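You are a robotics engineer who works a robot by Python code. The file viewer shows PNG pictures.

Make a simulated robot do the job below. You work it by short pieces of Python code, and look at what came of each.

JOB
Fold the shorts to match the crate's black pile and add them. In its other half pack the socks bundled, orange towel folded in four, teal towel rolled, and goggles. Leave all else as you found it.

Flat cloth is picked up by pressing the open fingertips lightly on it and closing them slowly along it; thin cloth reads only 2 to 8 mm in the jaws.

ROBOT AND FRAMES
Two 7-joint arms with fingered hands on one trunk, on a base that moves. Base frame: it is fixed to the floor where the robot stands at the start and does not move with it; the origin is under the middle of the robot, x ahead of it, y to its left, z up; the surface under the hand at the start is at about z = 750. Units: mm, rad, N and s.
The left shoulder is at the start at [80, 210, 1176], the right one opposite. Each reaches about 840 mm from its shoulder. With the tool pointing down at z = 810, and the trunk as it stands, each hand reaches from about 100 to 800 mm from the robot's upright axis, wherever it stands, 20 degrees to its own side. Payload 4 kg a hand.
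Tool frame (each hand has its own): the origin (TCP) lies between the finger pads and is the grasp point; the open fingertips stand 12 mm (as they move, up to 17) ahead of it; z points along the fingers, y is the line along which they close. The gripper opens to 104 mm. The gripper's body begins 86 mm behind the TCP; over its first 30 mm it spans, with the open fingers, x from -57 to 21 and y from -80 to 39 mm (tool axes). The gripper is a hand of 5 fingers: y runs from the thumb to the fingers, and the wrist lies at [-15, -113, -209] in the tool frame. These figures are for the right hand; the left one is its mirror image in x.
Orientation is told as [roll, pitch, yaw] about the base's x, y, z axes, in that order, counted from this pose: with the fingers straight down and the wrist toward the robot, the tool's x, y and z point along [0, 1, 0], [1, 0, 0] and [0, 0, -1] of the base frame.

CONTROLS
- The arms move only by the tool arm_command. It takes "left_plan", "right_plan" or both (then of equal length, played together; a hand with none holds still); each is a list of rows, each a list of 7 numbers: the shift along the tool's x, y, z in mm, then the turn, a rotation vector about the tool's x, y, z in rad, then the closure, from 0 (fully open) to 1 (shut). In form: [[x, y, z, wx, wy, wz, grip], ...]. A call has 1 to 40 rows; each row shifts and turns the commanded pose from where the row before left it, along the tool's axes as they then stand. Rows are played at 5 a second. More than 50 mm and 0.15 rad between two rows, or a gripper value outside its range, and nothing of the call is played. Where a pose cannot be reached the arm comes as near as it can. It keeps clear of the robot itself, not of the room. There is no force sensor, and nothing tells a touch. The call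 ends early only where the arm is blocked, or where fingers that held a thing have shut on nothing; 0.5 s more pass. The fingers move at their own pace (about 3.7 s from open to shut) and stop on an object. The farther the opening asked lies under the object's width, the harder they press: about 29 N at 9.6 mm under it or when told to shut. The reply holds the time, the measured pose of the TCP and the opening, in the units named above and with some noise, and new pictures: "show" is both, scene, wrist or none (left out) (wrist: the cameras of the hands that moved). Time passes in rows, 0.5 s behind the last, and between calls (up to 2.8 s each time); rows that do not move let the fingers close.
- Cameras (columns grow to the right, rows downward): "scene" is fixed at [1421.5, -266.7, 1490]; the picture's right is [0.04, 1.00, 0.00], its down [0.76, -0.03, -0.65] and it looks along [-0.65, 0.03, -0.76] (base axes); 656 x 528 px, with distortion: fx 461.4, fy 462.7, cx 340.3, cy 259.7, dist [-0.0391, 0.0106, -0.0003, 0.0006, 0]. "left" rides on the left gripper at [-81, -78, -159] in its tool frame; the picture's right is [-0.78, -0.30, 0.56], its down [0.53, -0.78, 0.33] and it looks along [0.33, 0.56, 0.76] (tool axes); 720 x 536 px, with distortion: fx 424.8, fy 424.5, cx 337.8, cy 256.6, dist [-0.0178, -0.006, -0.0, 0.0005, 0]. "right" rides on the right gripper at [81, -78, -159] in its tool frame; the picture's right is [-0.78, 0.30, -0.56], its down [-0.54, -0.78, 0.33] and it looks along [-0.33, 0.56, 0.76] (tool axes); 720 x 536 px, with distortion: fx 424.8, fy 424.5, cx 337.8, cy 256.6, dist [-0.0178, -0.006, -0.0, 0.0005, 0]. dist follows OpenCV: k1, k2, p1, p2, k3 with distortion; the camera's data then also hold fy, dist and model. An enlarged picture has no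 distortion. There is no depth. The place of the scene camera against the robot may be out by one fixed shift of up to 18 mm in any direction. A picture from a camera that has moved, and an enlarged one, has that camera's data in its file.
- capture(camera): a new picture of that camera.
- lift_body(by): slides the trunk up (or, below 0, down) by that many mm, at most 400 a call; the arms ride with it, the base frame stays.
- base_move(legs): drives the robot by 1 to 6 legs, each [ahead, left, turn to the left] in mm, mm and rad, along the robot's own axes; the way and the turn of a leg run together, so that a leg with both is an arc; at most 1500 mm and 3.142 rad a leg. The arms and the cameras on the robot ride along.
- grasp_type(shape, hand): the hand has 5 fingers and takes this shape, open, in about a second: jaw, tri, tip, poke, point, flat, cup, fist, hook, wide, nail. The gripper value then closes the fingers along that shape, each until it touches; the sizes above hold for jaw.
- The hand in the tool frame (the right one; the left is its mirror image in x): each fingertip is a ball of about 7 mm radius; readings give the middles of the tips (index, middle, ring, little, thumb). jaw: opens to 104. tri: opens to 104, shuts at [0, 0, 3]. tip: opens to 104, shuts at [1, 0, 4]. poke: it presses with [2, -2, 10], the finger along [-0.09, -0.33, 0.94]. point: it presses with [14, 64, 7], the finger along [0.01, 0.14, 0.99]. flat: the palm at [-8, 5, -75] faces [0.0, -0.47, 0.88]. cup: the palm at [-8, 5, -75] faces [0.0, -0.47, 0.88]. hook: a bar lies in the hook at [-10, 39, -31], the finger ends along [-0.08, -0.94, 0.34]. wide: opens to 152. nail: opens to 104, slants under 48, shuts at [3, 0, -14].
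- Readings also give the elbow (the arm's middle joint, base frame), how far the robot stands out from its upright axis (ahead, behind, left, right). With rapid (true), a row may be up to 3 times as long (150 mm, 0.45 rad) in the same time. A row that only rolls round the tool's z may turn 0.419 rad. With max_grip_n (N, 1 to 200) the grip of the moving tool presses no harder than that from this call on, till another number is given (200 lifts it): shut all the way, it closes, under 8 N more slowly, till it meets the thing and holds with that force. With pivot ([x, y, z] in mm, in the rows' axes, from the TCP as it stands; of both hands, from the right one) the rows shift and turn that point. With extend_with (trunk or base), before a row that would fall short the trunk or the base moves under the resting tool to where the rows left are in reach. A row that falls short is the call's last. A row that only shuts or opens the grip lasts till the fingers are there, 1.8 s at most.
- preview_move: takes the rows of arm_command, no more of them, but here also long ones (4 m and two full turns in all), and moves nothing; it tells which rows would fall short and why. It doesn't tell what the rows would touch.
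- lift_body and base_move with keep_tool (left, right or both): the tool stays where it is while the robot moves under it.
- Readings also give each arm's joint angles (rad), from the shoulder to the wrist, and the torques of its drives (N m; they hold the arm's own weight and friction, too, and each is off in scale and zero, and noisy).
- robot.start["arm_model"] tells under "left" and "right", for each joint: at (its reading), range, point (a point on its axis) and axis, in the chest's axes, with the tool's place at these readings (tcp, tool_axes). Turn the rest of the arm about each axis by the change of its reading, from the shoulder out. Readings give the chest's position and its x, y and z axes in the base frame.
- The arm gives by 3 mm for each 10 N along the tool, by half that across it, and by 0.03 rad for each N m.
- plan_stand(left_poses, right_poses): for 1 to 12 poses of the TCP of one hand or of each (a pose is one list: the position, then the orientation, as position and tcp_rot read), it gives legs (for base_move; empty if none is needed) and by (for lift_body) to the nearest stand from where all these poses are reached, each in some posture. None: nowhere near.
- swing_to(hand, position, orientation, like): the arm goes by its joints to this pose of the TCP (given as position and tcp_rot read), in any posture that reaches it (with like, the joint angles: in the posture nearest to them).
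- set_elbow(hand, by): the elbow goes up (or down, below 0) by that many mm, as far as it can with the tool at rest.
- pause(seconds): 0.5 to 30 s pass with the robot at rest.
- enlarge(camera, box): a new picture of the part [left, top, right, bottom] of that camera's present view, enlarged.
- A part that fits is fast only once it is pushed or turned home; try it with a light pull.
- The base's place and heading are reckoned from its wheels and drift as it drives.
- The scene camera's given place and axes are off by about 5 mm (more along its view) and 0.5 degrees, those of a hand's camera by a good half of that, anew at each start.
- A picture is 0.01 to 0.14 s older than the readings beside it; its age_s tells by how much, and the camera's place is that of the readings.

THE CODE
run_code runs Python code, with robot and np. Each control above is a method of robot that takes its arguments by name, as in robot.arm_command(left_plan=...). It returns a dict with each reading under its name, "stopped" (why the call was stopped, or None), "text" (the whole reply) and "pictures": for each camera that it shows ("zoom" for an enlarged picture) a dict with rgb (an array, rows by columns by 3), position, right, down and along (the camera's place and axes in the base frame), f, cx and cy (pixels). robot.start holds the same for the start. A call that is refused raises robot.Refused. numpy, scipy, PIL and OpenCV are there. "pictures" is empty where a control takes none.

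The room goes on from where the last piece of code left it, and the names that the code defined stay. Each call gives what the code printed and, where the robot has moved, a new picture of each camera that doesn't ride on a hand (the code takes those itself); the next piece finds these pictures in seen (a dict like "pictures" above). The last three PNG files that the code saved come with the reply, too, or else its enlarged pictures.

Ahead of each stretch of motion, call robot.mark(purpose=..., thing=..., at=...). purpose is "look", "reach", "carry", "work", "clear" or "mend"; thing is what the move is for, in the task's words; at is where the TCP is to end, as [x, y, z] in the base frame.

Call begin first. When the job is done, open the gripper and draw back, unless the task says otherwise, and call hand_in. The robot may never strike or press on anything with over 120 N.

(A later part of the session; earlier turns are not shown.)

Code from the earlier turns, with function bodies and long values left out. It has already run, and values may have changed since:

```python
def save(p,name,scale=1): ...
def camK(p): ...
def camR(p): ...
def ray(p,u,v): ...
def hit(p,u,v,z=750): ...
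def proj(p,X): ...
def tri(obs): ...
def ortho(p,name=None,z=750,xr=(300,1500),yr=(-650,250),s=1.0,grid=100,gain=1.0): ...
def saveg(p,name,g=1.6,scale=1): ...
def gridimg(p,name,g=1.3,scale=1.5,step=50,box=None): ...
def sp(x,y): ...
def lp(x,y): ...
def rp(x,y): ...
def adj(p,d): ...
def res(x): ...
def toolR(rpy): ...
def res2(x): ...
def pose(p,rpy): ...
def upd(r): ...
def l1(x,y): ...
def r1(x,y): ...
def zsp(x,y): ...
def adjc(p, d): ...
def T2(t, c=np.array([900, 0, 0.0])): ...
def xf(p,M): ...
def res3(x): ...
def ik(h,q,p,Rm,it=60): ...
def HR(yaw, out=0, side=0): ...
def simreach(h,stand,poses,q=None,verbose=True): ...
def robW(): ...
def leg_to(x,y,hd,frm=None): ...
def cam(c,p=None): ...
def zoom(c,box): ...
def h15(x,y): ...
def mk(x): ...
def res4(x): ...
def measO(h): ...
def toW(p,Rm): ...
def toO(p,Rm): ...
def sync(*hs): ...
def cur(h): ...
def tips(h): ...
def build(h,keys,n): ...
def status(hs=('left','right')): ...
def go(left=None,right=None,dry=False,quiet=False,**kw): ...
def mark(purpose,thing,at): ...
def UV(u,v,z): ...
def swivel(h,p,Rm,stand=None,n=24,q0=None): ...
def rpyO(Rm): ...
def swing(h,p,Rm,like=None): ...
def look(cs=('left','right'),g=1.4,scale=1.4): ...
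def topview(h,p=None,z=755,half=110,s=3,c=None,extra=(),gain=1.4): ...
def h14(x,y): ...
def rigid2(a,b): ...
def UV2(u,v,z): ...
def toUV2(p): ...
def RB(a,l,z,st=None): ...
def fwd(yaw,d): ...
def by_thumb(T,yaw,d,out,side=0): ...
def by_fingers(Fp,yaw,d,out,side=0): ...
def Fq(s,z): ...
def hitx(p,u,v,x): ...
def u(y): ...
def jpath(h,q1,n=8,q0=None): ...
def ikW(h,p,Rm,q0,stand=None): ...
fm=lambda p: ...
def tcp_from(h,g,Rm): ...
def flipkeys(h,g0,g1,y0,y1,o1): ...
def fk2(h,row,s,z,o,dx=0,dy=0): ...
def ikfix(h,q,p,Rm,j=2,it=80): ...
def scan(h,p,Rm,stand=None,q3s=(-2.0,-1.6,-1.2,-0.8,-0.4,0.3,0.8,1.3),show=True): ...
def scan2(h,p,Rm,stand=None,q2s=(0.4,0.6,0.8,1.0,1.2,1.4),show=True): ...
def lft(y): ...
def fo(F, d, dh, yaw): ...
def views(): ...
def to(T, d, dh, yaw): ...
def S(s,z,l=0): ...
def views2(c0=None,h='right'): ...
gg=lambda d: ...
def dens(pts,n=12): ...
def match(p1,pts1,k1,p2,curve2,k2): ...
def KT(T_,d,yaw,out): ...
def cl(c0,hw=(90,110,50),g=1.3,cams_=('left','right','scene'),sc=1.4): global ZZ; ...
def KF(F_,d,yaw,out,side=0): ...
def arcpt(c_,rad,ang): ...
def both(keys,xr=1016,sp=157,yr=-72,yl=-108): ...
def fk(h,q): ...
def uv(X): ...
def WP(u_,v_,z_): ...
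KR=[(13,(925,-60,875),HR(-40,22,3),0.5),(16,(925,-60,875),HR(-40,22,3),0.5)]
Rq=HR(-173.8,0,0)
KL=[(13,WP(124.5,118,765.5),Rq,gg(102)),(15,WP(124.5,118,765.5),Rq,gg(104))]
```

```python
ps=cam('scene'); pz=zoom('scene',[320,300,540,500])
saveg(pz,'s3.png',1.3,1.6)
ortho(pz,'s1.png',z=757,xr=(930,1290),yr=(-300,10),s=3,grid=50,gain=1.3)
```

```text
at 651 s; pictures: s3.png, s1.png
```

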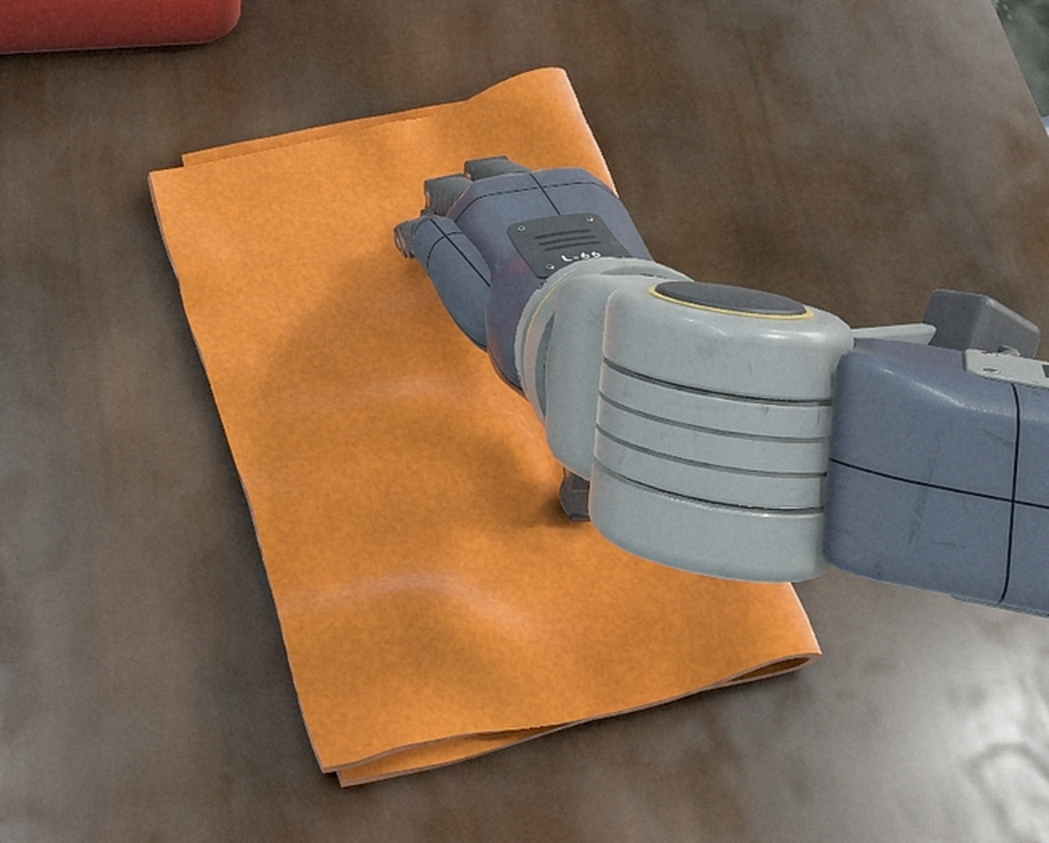

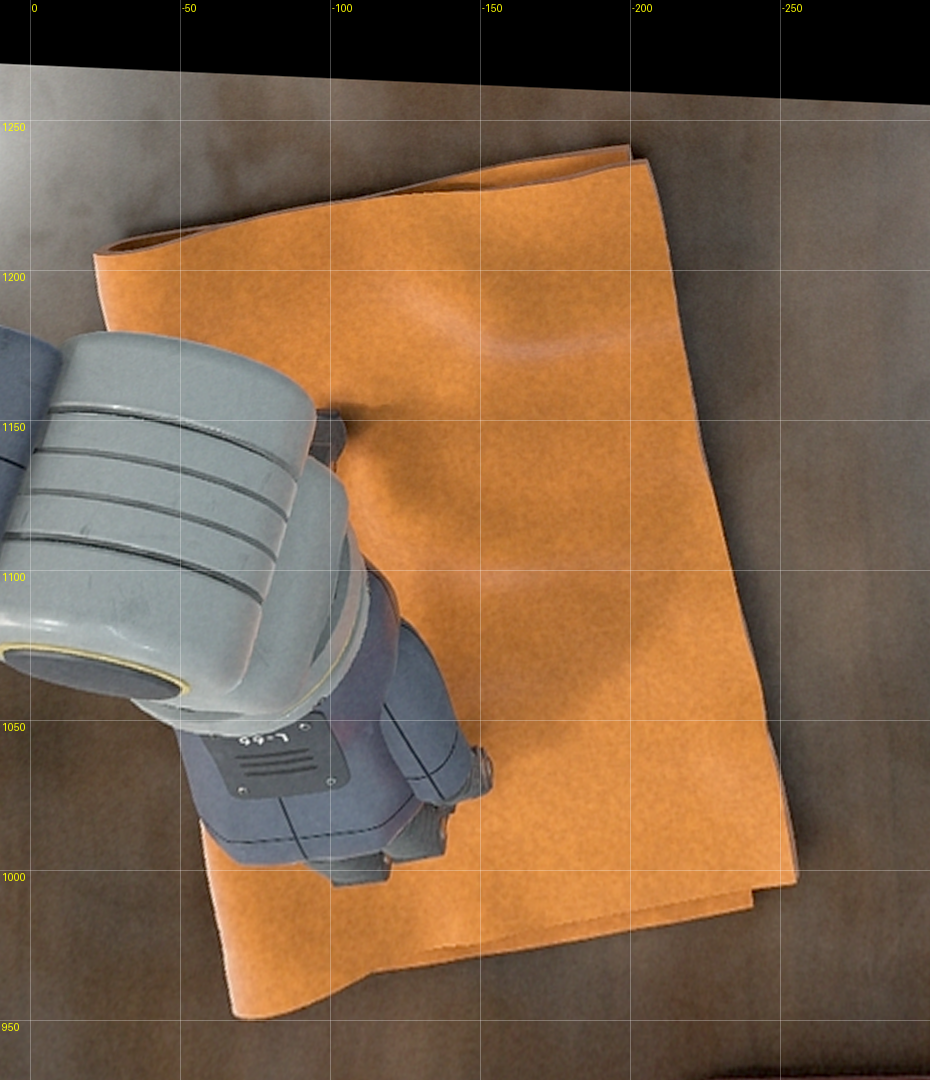

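```python
Dc=np.array([987.5,-241,755]); an=9.3; ex=np.array([np.cos(np.radians(an)),np.sin(np.radians(an)),0]); ey=np.array([-ex[1],ex[0],0])
YW=an-180
mark('reach','orange towel',WP(240,84,762))
print(fo(WP(216,84,762),55,-7,YW))
KL=[(2,WP(128,115,785),HR(-173.5,1,0),gg(96)),(9,*fo(WP(214,84,790),58,-7,YW)),(11,*fo(WP(216,84,770),55,-7,YW)),(13,*fo(WP(216,84,761.5),55,-7,YW))]
go(left=KL,dry=True)
go(left=KL)
cl(WP(240,84,765),hw=(200,120,110),cams_=('left','right'))
```

```text
(array([1214.50634818, -118.70745888,  762.46747104]), array([[ 0.16160382, -0.97883037, -0.12559982],
       [-0.98685572, -0.16028962, -0.02056776],
       [ 0.        ,  0.12727273, -0.99186776]]), 0.6057692307692308)
left max step 25.3 rot 0.016
every row is in reach
left fingertips at the last pose, as now bent (base frame): [[1189.0, -106.0, 766.0], [1193.0, -122.0, 766.0], [1197.0, -139.0, 770.0], [1201.0, -153.0, 786.0], [1294.0, -91.0, 753.0]]
left model: max err 0.2 lowest elbow [1342.  178. 1039.] last elbow [1342.  178. 1039.] q [ 0.61  1.1  -1.43  0.61  1.99 -1.32 -1.75]
left at [1212.6 -117.6  766.4] off [-1.9  1.1  4.4] rot off [ 0.3 -0.   0.1] open 41.7 elbow [1345.  182. 1039.] q [ 0.64  1.1  -1.44  0.65  1.98 -1.31 -1.72] tq [-0.46, 11.2, 2.39, 2.44, 0.28, 0.19, -0.11]
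   tips [[-6.1, 26.8, 4.2], [10.9, 27.6, 4.5], [27.1, 27.6, 0.4], [41.4, 30.4, -12.0], [0.1, -27.9, 2.8]] low z [758.6 758.4 762.3 774.9 753.1]
t 654.0 chest z 1177.3
at 654 s; pictures: scene, s1.png, s2.png
```

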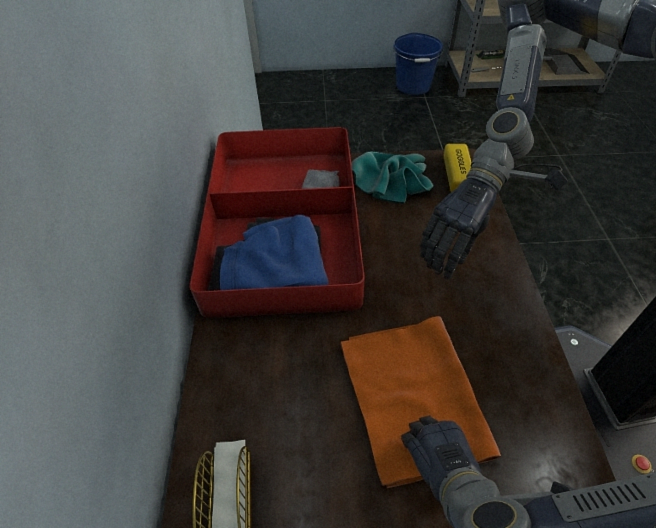

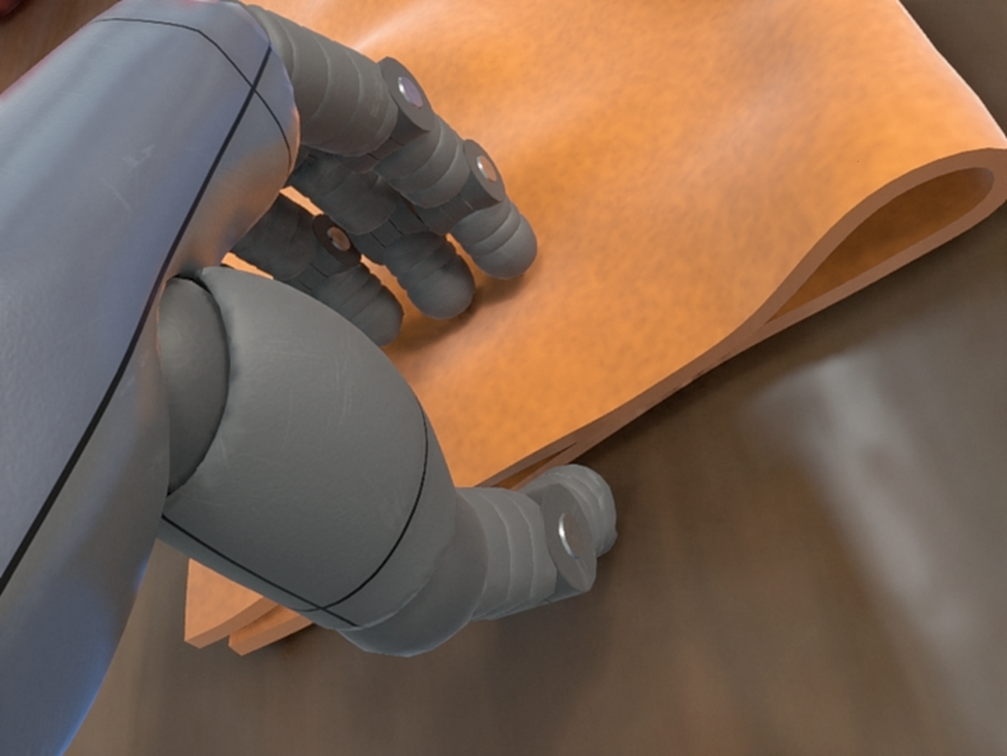

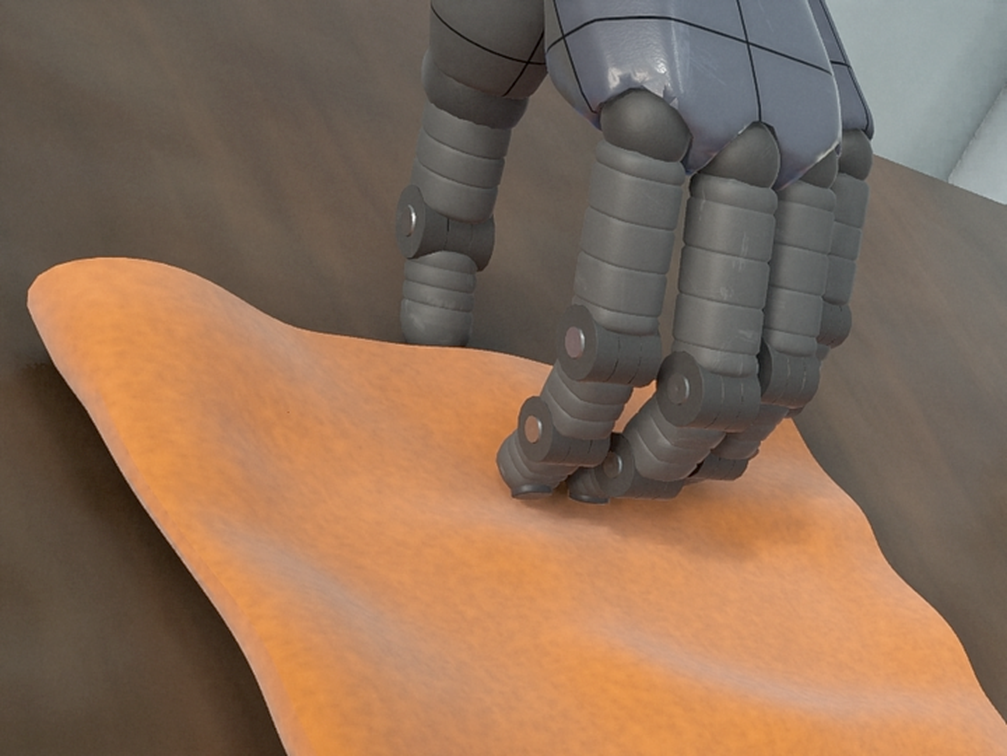

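```python
F0=WP(216,84,760)
KL=[(1,*fo(F0,54,-5,YW)),(3,*fo(F0,44,-5,YW)),(5,*fo(F0,34,-4.5,YW)),(7,*fo(F0,27,-3.5,YW))]
p_,R_,g_=fo(F0+[0,0,2],26,-2,YW)
KL+=[(9,p_,R_,1.0),(10,p_+[0,0,1],R_,1.0),(11,p_+[0,0,2],R_,1.0)]
go(left=KL,max_grip_n=14)
cl(WP(230,84,770),hw=(200,120,110),cams_=('left','right'))
```

```text
left at [1198.7 -119.3  768.5] off [-1.4  1.8  1.5] rot off [0.2 0.2 0. ] open 9.3 elbow [1345.  181. 1041.] q [ 0.64  1.11 -1.45  0.73  1.93 -1.27 -1.63] tq [0.37, 12.11, 3.71, 2.39, 0.64, -0.05, -0.05]
   tips [[-6.0, 11.3, 4.6], [11.4, 10.3, 2.8], [26.8, 7.7, 1.3], [43.5, 8.4, -11.9], [-1.5, -5.0, 0.7]] low z [757.8 759.5 760.7 773.9 760.4]
t 657.3 chest z 1177.2
at 657 s; pictures: scene, s1.png, s2.png
```

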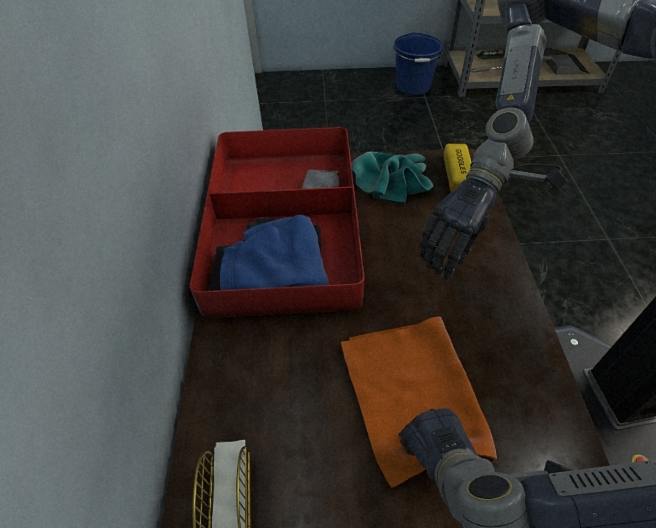

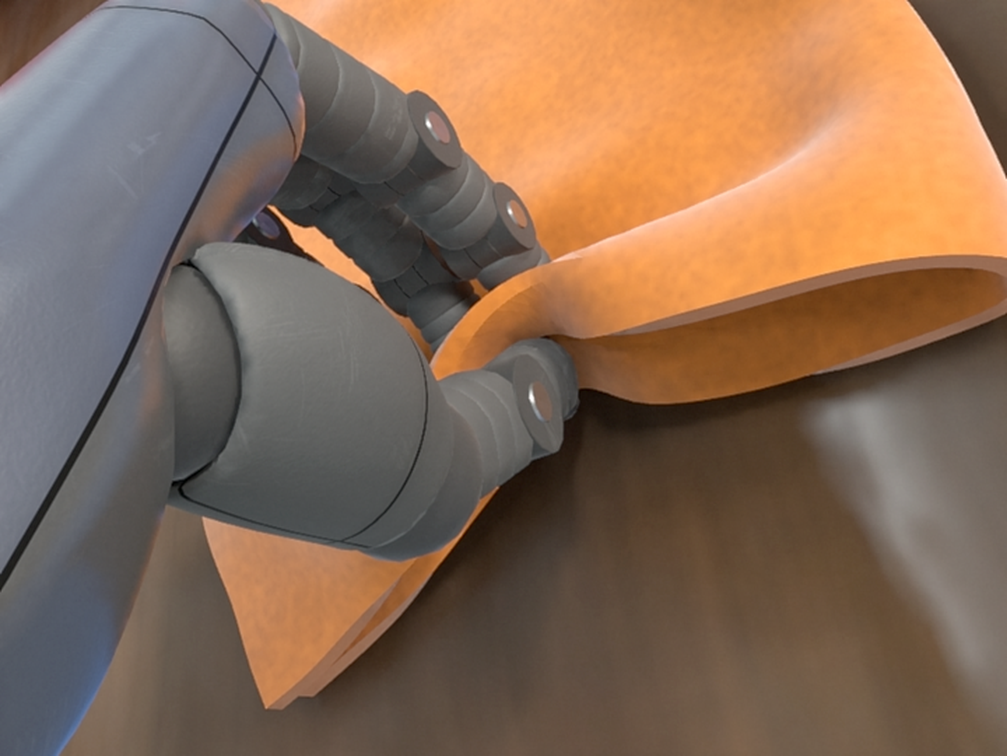

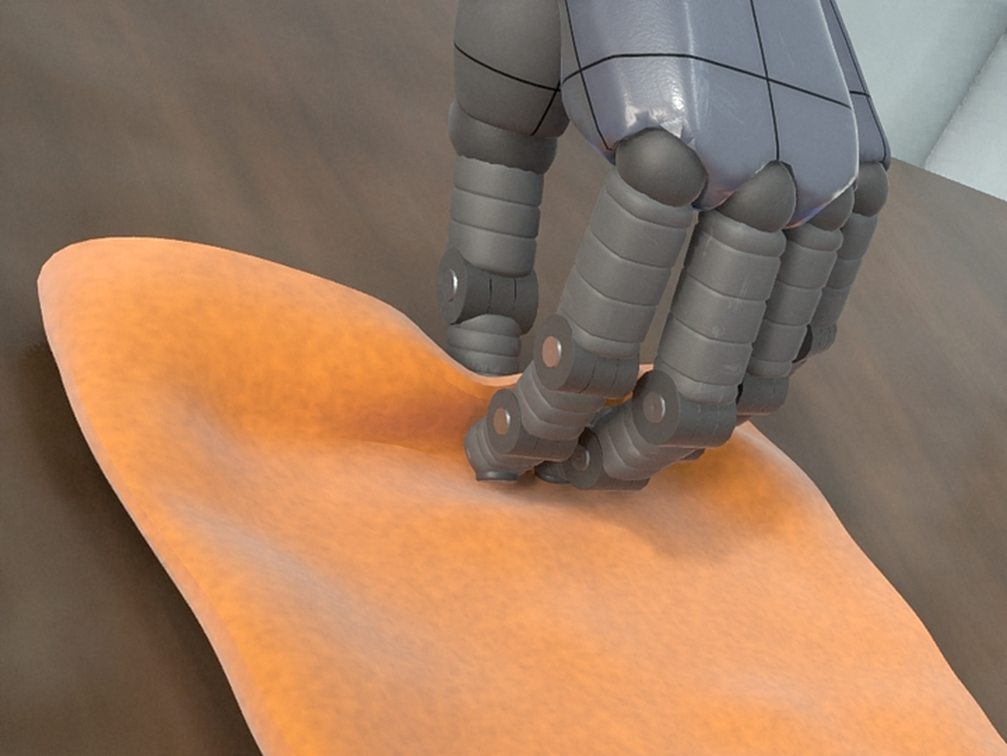

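```python
mark('work','orange towel',WP(50,84,790))
KL=[(3,WP(200,84,798),HR(YW,4,0),1.0),(7,WP(165,84,843),HR(YW,2,0),1.0),(10,WP(128,84,858),HR(YW,-6,0),1.0)]
KR=[(10,(895,-45,865),HR(-38,22,3),0.5)]
go(left=KL,right=KR)
cl(WP(128,84,800),hw=(330,260,110))
```

```text
left at [1098.1 -136.1  859.5] off [-2.1  1.4  1.5] rot off [0.1 0.  0.2] open 8.6 elbow [1329.  133. 1105.] q [ 0.48  1.32 -1.53  1.01  1.82 -1.2  -1.1 ] tq [0.7, 12.46, 5.15, 2.06, 0.55, 0.46, -0.05]
   tips [[-6.8, 12.1, 3.8], [11.4, 10.3, 2.8], [27.1, 6.0, 0.6], [42.8, 7.6, -12.6], [-3.5, -5.3, 1.1]] low z [847.5 848.6 851.2 864.1 852. ]
right at [895.4 -45.4 864.7] off [ 0.4 -0.4 -0.3] rot off [-0.3 -0.  -0.3] open 50.6 elbow [ 479.  146. 1140.] q [ 1.07  1.4  -2.15  1.96  0.03 -0.22  1.29] tq [0.37, 8.0, 6.3, 3.56, -0.18, 0.5, 0.01]
   tips [[6.4, 31.4, 4.0], [-11.1, 33.0, 3.4], [-28.5, 33.0, 0.5], [-42.9, 34.7, -12.2], [0.5, -34.4, 3.1]] low z [866.2 866.5 868.3 880.  841.9]
t 659.9 chest z 1178.5
at 661 s; pictures: scene, s1.png, s2.png, s3.png
```

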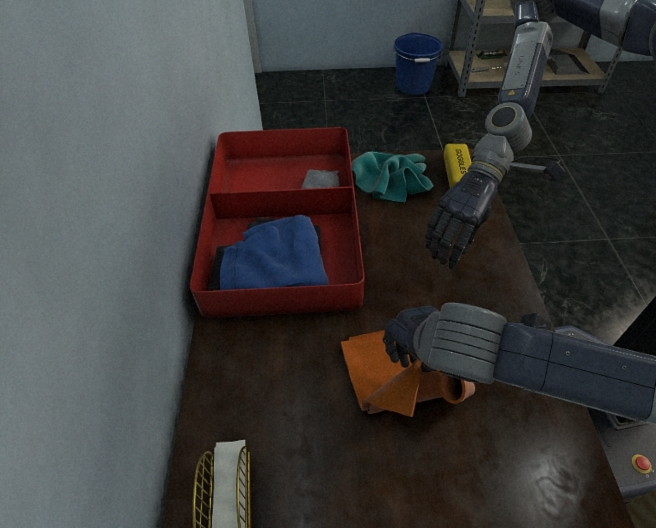

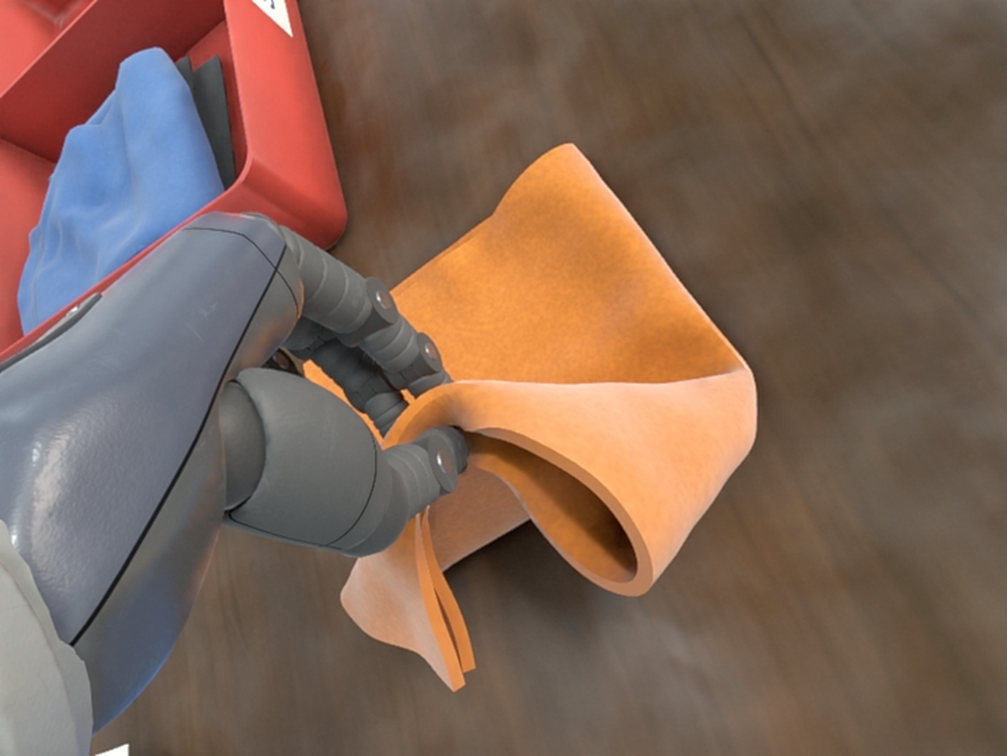

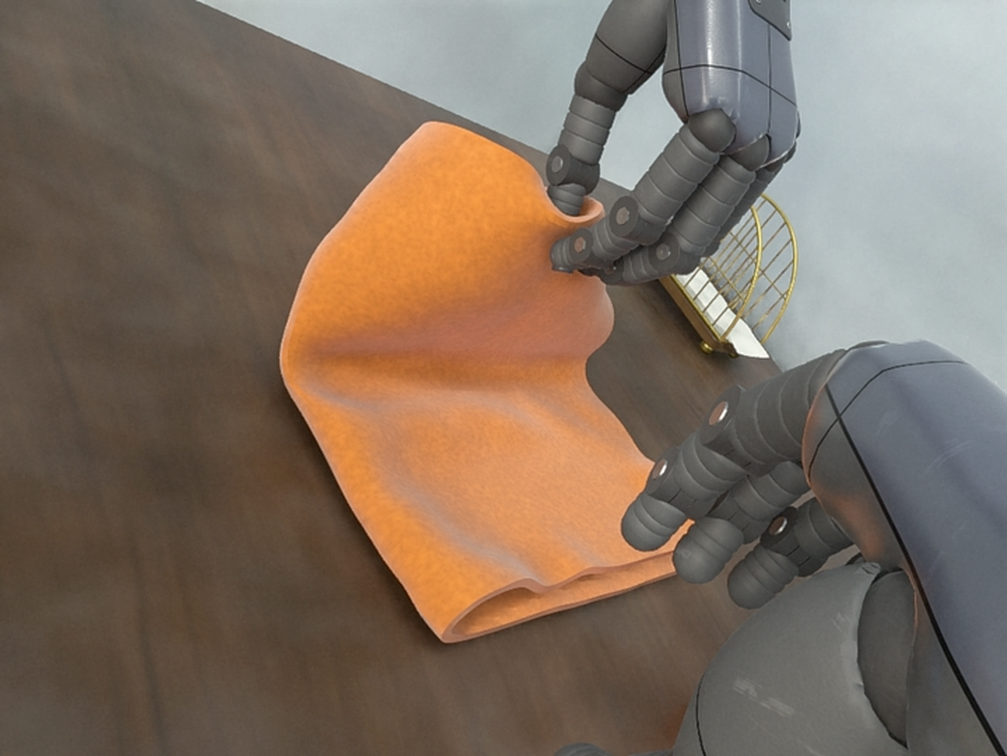

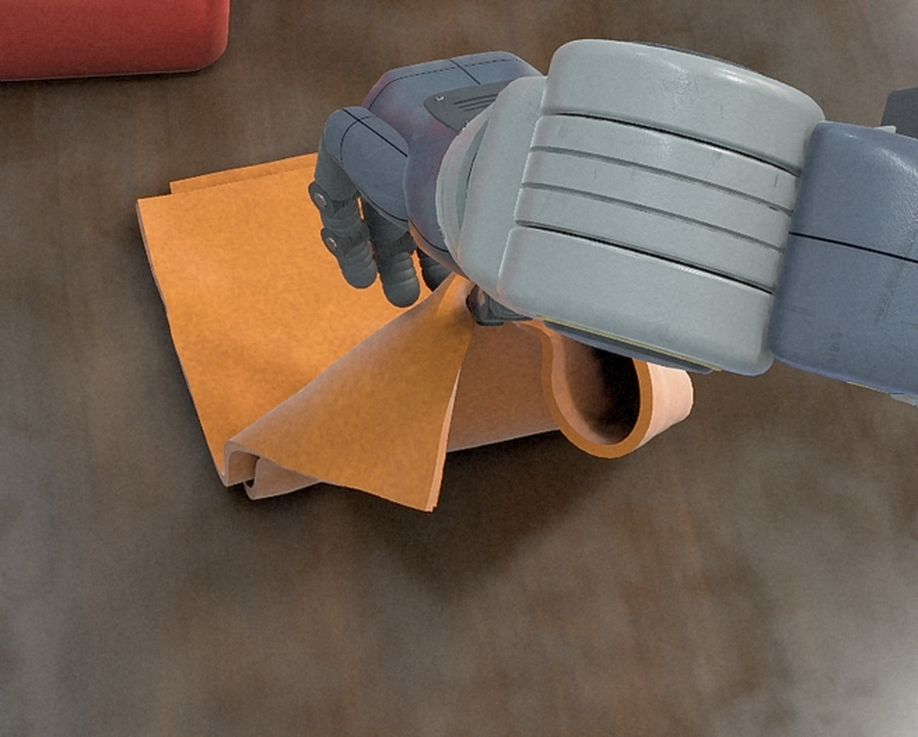

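```python
KL=[(4,WP(88,84,846),HR(YW,-20,0),1.0),(8,WP(58,84,815),HR(YW,-34,0),1.0),(11,WP(44,84,795),HR(YW,-40,0),1.0)]
KR=[(11,(850,-20,865),HR(-36,22,3),0.5)]
go(left=KL,right=KR,dry=True)
go(left=KL,right=KR)
cl(WP(70,84,775),hw=(300,200,100))
```

```text
left max step 11.5 rot 0.061
right max step 4.7 rot 0.003
every row is in reach
left fingertips at the last pose, as now bent (base frame): [[1038.0, -135.0, 785.0], [1041.0, -153.0, 787.0], [1047.0, -168.0, 791.0], [1040.0, -185.0, 800.0], [1050.0, -138.0, 799.0]]
right fingertips at the last pose, as now bent (base frame): [[904.0, -29.0, 874.0], [895.0, -43.0, 873.0], [885.0, -57.0, 875.0], [874.0, -68.0, 887.0], [851.0, 2.0, 849.0]]
left model: max err 0.0 lowest elbow [1315.  120. 1111.] last elbow [1132.   67. 1114.] q [-0.24  1.34 -1.77  0.39  1.62 -1.32 -0.88]
right model: max err 0.1 lowest elbow [ 477.  148. 1144.] last elbow [ 453.  191. 1158.] q [ 1.25  1.46 -2.22  2.   -0.01 -0.04  1.26]
left at [1016.4 -149.9  796.3] off [-1.   1.1  1.3] rot off [ 0.  -0.2  0.2] open 8.4 elbow [1139.   67. 1115.] q [-0.22  1.35 -1.75  0.44  1.59 -1.33 -0.85] tq [0.28, 15.56, 2.18, -0.1, -0.13, 0.0, 0.01]
   tips [[-6.9, 10.9, 2.7], [11.0, 10.1, 3.5], [27.4, 5.6, 0.0], [42.0, 7.7, -11.6], [-3.5, -5.3, 1.1]] low z [780.2 780.1 785.7 793.2 791.9]
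right at [849.7 -20.4 865.3] off [-0.3 -0.4  0.3] rot off [-0.1 -0.1 -0.2] open 50.6 elbow [ 451.  195. 1157.] q [ 1.26  1.46 -2.21  2.01 -0.   -0.06  1.24] tq [0.32, 7.92, 5.99, 3.76, -0.03, 0.66, 0.03]
   tips [[6.4, 31.4, 4.0], [-11.1, 33.0, 3.4], [-28.5, 33.0, 0.5], [-42.9, 34.7, -12.2], [0.5, -34.4, 3.1]] low z [866.8 867.  868.8 880.5 842.5]
t 664.3 chest z 1177.3
at 665 s; pictures: scene, s1.png, s2.png, s3.png
```

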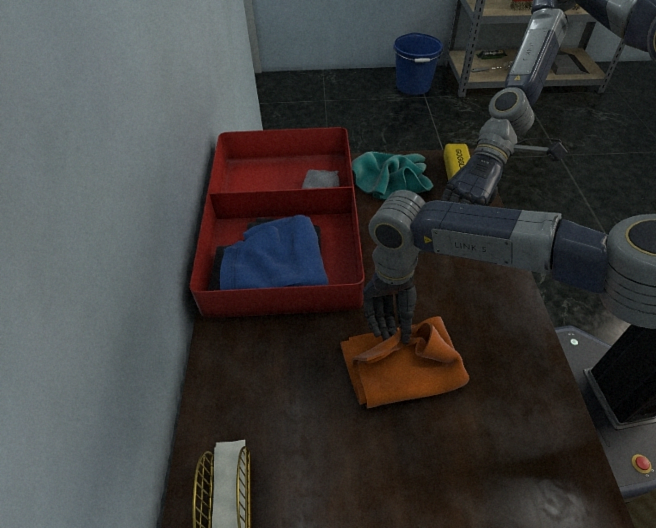

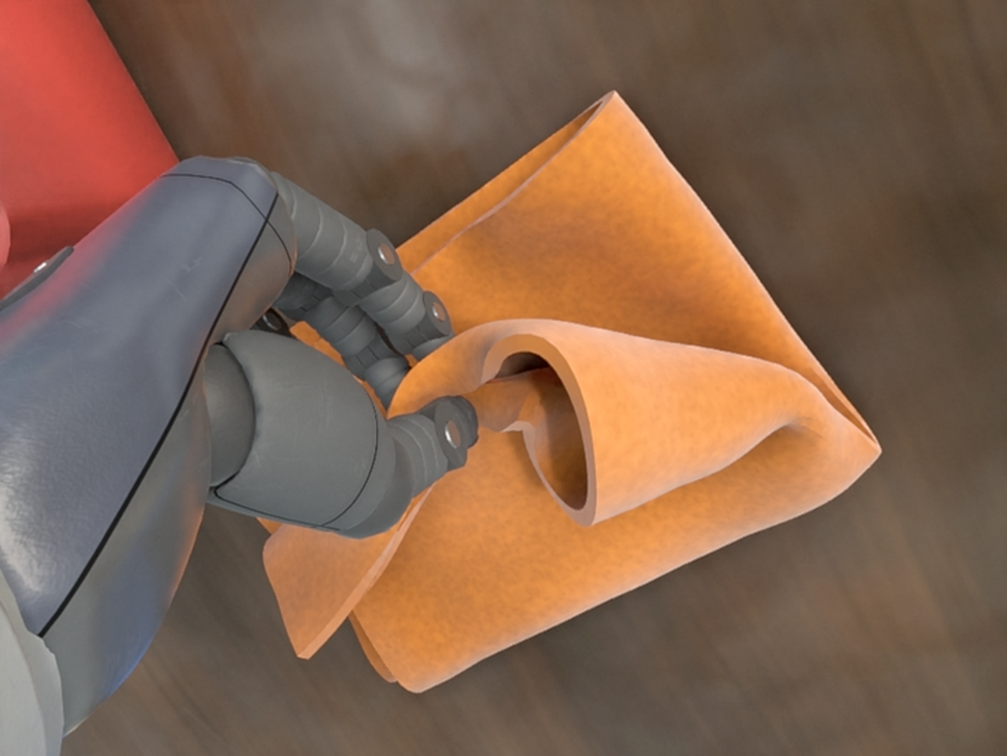

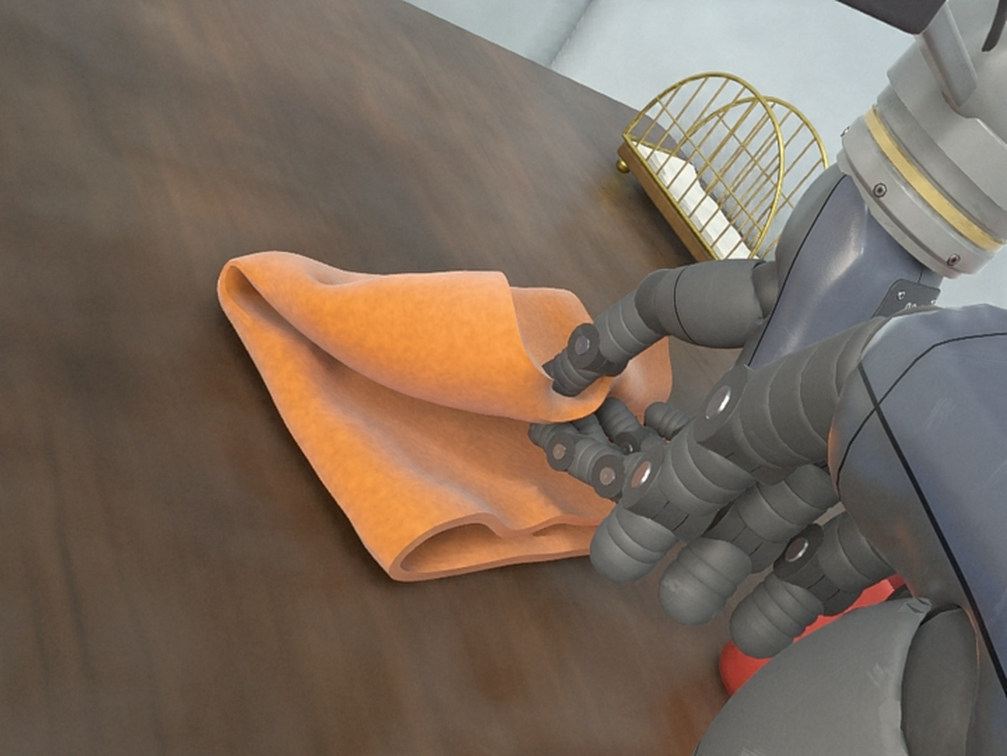

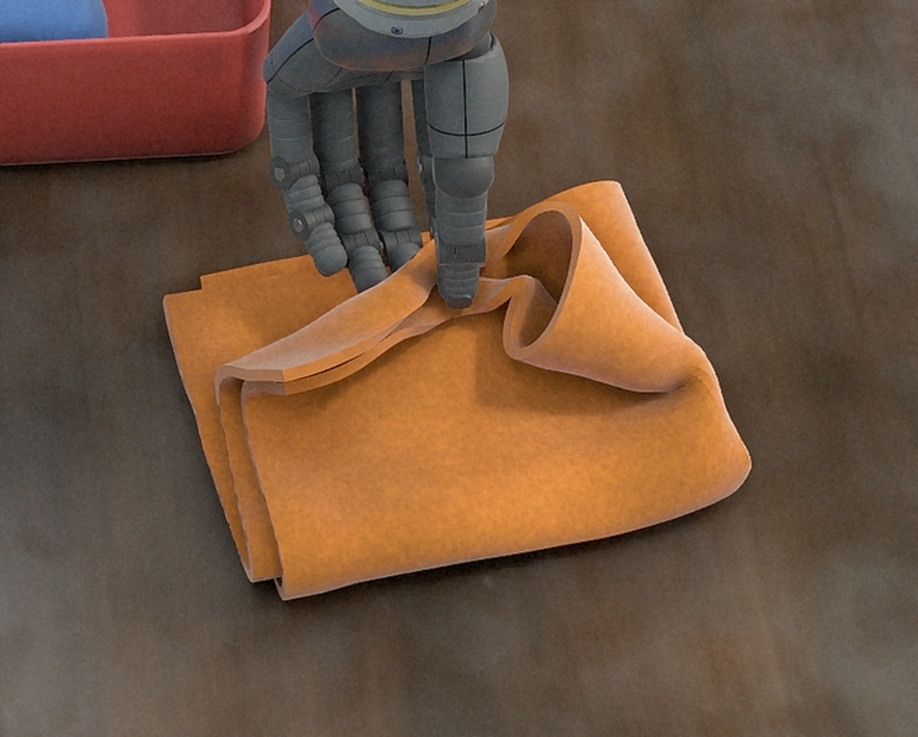

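```python
zl,zr,pz=ZZ['left'],ZZ['right'],ZZ['scene']
for nm,q_,z_ in [('D',(202,277),755),('A',(164,296),760),('tube end',(618,183),764),('fold far',(287,598),763),('fold mid',(520,562),763),('fold near',(745,478),765)]: print(nm,uv(hit(pz,q_[0]/1.4,q_[1]/1.4,z_)))
for nm,q_,z_ in [('tube end',(613,92),762),('fold far',(415,692),763),('fold mid',(640,585),763),('fold near',(880,452),765)]: print(nm,uv(hit(zl,q_[0]/1.4,q_[1]/1.4,z_)))
print(uv(tri([(pz,286/1.4,385/1.4),(zl,305/1.4,657/1.4)])[0]),uv(tri([(pz,518/1.4,358/1.4),(zl,587/1.4,525/1.4)])[0]))
print([uv(t_) for t_ in tips('left')])
```

```text
D [-2.00e-01  1.10e+00  7.55e+02]
A [  8. -16. 760.]
tube end [ -2.8 173.5 764. ]
fold far [136.9   1.1 763. ]
fold mid [141.2  85.2 763. ]
fold near [128.4 174.7 765. ]
tube end [-7.000e-01  1.716e+02  7.620e+02]
fold far [139.1  -7.9 763. ]
fold mid [137.   91.1 763. ]
fold near [128.7 175.6 765. ]
[ 81.5  11.6 813.9] [ 86.3 100.8 804.2]
[array([ 36.6,  92.1, 787.2]), array([ 37.8,  74.2, 787.1]), array([ 39. ,  57.8, 792.7]), array([ 30. ,  43.2, 800.2]), array([ 47.9,  88.7, 798.9])]
at 665 s; pictures: none, as the robot has not moved
```

```python
KL=[(3,WP(29,82,798),HR(YW,-37,0),1.0),(6,WP(15,80,792),HR(YW,-33,0),1.0)]
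go(left=KL,dry=True,quiet=True)
go(left=KL)
cl(WP(70,84,775),hw=(300,200,100))
```

```text
left max step 5.6 rot 0.023
every row is in reach
left fingertips at the last pose, as now bent (base frame): [[1009.0, -145.0, 785.0], [1014.0, -162.0, 785.0], [1018.0, -178.0, 790.0], [1014.0, -194.0, 799.0], [1023.0, -147.0, 796.0]]
left model: max err 0.1 lowest elbow [1128.   68. 1108.] last elbow [1128.   68. 1108.] q [-0.26  1.33 -1.68  0.35  1.65 -1.26 -0.93]
left at [ 988.1 -159.2  793.3] off [-1.2  0.4  1.3] rot off [ 0.  -0.1  0.2] open 8.4 elbow [1134.   67. 1113.] q [-0.24  1.34 -1.72  0.4   1.68 -1.25 -0.9 ] tq [0.08, 15.8, 2.5, -0.07, 0.01, 0.05, -0.03]
   tips [[-6.9, 10.9, 2.7], [11.0, 10.1, 3.5], [27.4, 5.6, 0.0], [41.9, 7.2, -11.3], [-3.5, -5.3, 1.1]] low z [778.1 777.9 783.2 791.8 788.3]
t 666.3 chest z 1178.0
at 667 s; pictures: scene, s1.png, s2.png, s3.png
```

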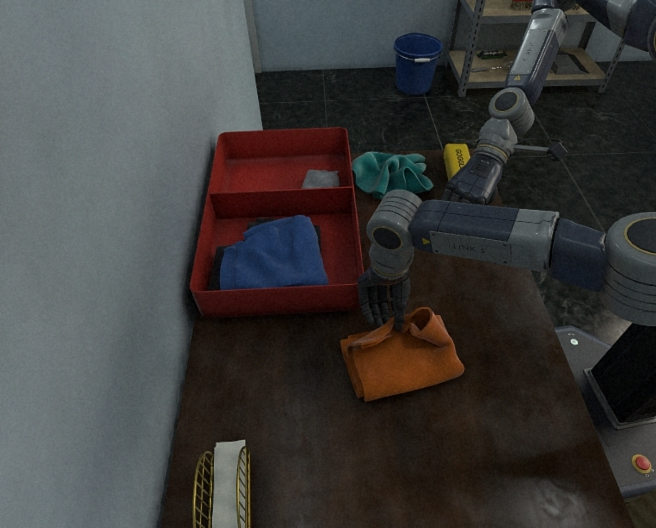

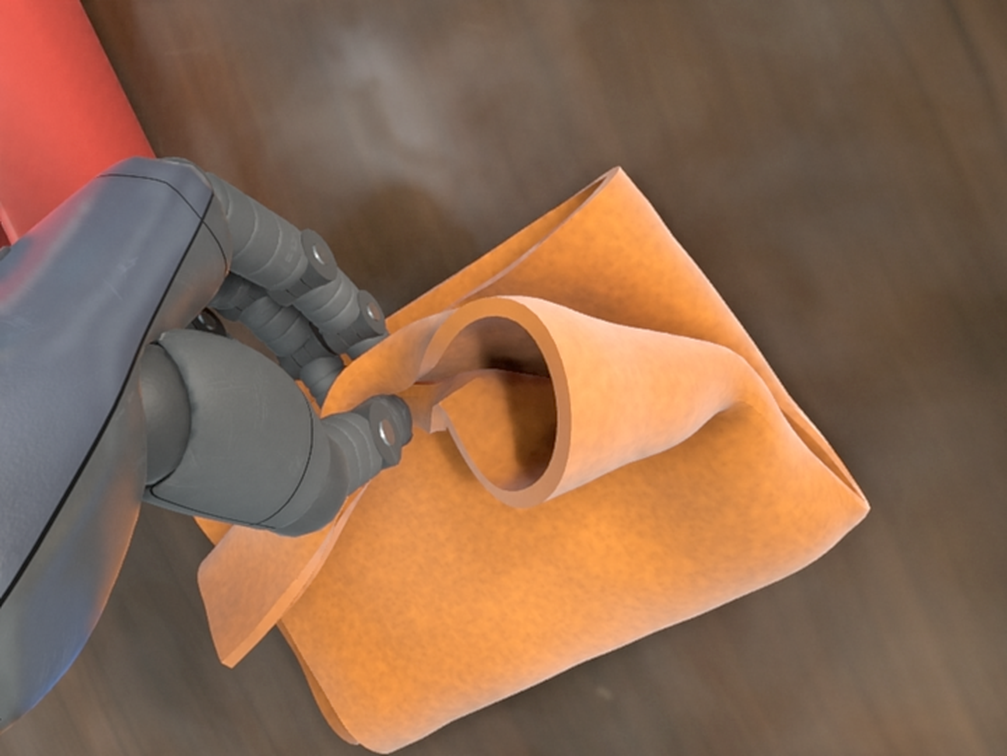

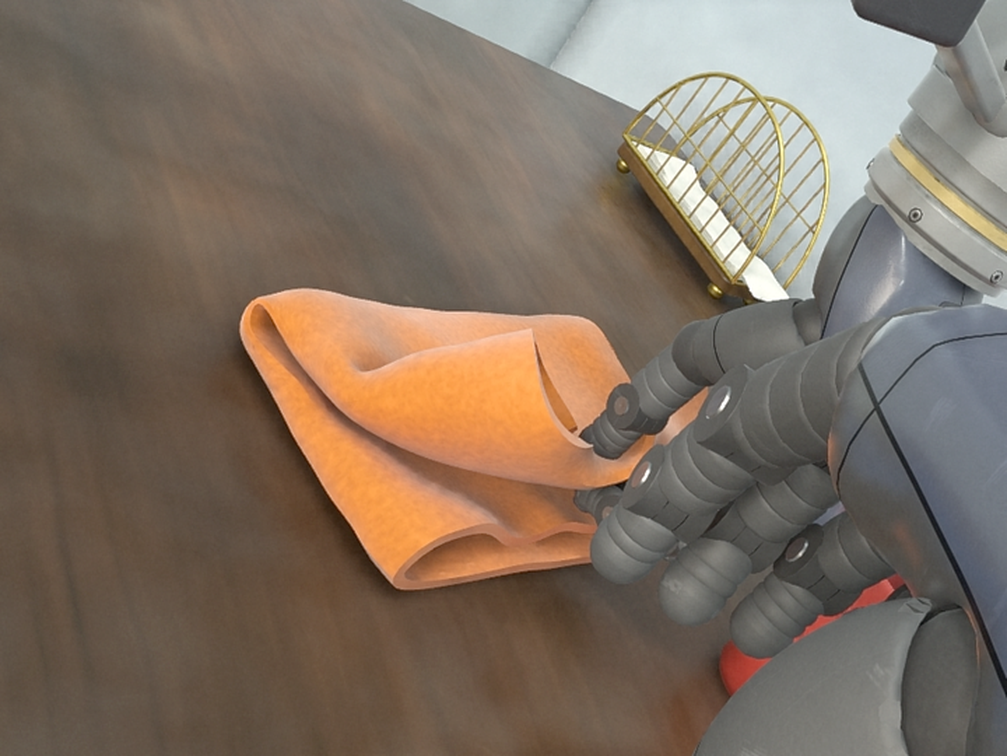

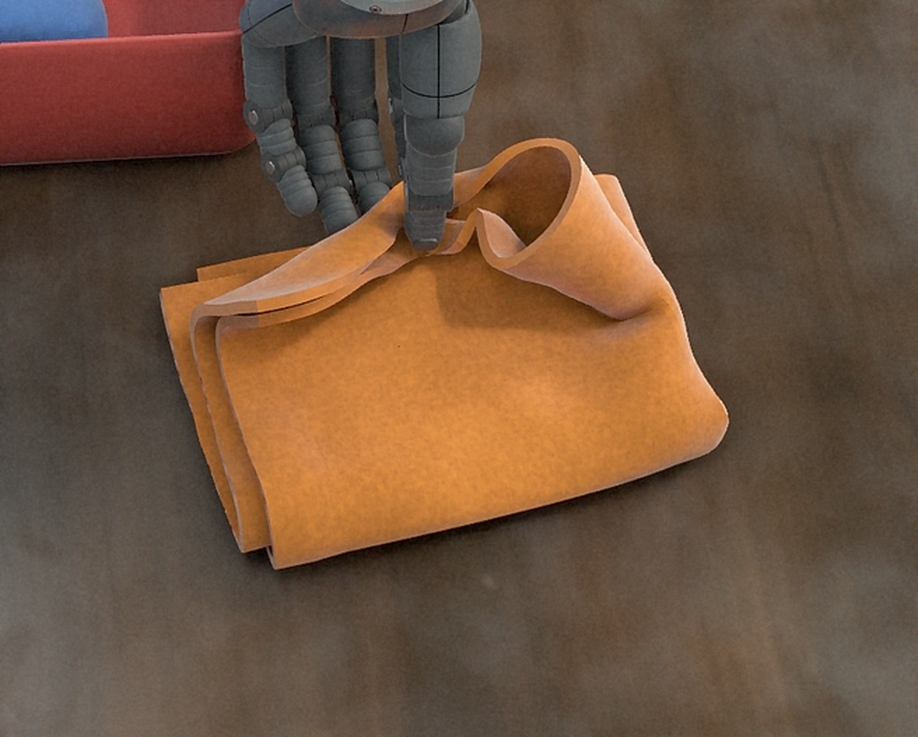

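```python
zl,zr,pz=ZZ['left'],ZZ['right'],ZZ['scene']
for nm,q_,z_ in [('D',(198,269),755),('A',(160,289),760),('tube end',(612,177),764),('fold far',(277,567),763),('fold mid',(500,513),763),('fold near',(720,445),765)]: print(nm,uv(hit(pz,q_[0]/1.4,q_[1]/1.4,z_)))
for nm,q_,z_ in [('tube end',(619,168),762),('fold far',(380,752),763),('fold mid',(640,636),763),('fold near',(868,508),765)]: print(nm,uv(hit(zl,q_[0]/1.4,q_[1]/1.4,z_)))
print(uv(tri([(pz,258/1.4,308/1.4),(zl,230/1.4,667/1.4)])[0]))
print([uv(t_) for t_ in tips('left')])
```

```text
D [-4.10e+00  3.00e-01  7.55e+02]
A [  4.6 -16.8 760. ]
tube end [ -6.  172.1 764. ]
fold far [1.252e+02 4.000e-01 7.630e+02]
fold mid [122.1  83.9 763. ]
fold near [114.2 170.6 765. ]
tube end [ -4.4 171.9 762. ]
fold far [122.6  -4.3 763. ]
fold mid [119.2 100.2 763. ]
fold near [109.2 174.3 765. ]
[ 52.    9.6 815.8]
[array([  6.2,  87.5, 785.1]), array([  7.4,  69.6, 784.9]), array([  9.3,  53.2, 790.2]), array([  1.8,  38.6, 798.8]), array([ 18.9,  84.1, 795.3])]
at 667 s; pictures: none, as the robot has not moved
```

```python
KL=[(3,*by_thumb(WP(22,86,786),-173,30,-24,5)),(7,*by_thumb(WP(24,88,777),-178,50,-6,12))]
p_,R_,g_=KL[-1][1:]
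print([np.round(p_+R_@np.array(v_)) for v_ in [(43,28,-12),(58,40,-50),(50,45,-75)]])
go(left=KL,max_grip_n=200)
cl(WP(60,84,775),hw=(300,200,100))
```

```text
[array([ 944., -192.,  795.]), array([ 928., -200.,  834.]), array([ 920., -187.,  856.])]
left at [ 970.9 -150.3  778.8] off [-0.9  0.8  1.4] rot off [ 0.1 -0.3  0.3] open 37.1 elbow [1257.  102. 1072.] q [ 0.2   1.2  -1.64  0.96  1.67 -0.83 -1.1 ] tq [0.53, 12.47, 4.44, 2.22, 0.26, 0.54, 0.02]
   tips [[-5.8, 24.8, 4.2], [11.6, 25.7, 4.3], [27.9, 26.0, -0.2], [43.0, 28.5, -11.5], [-0.1, -26.5, 3.6]] low z [763.8 767.3 775.  788.8 771.1]
t 669.1 chest z 1178.0
at 669 s; pictures: scene, s1.png, s2.png, s3.png
```

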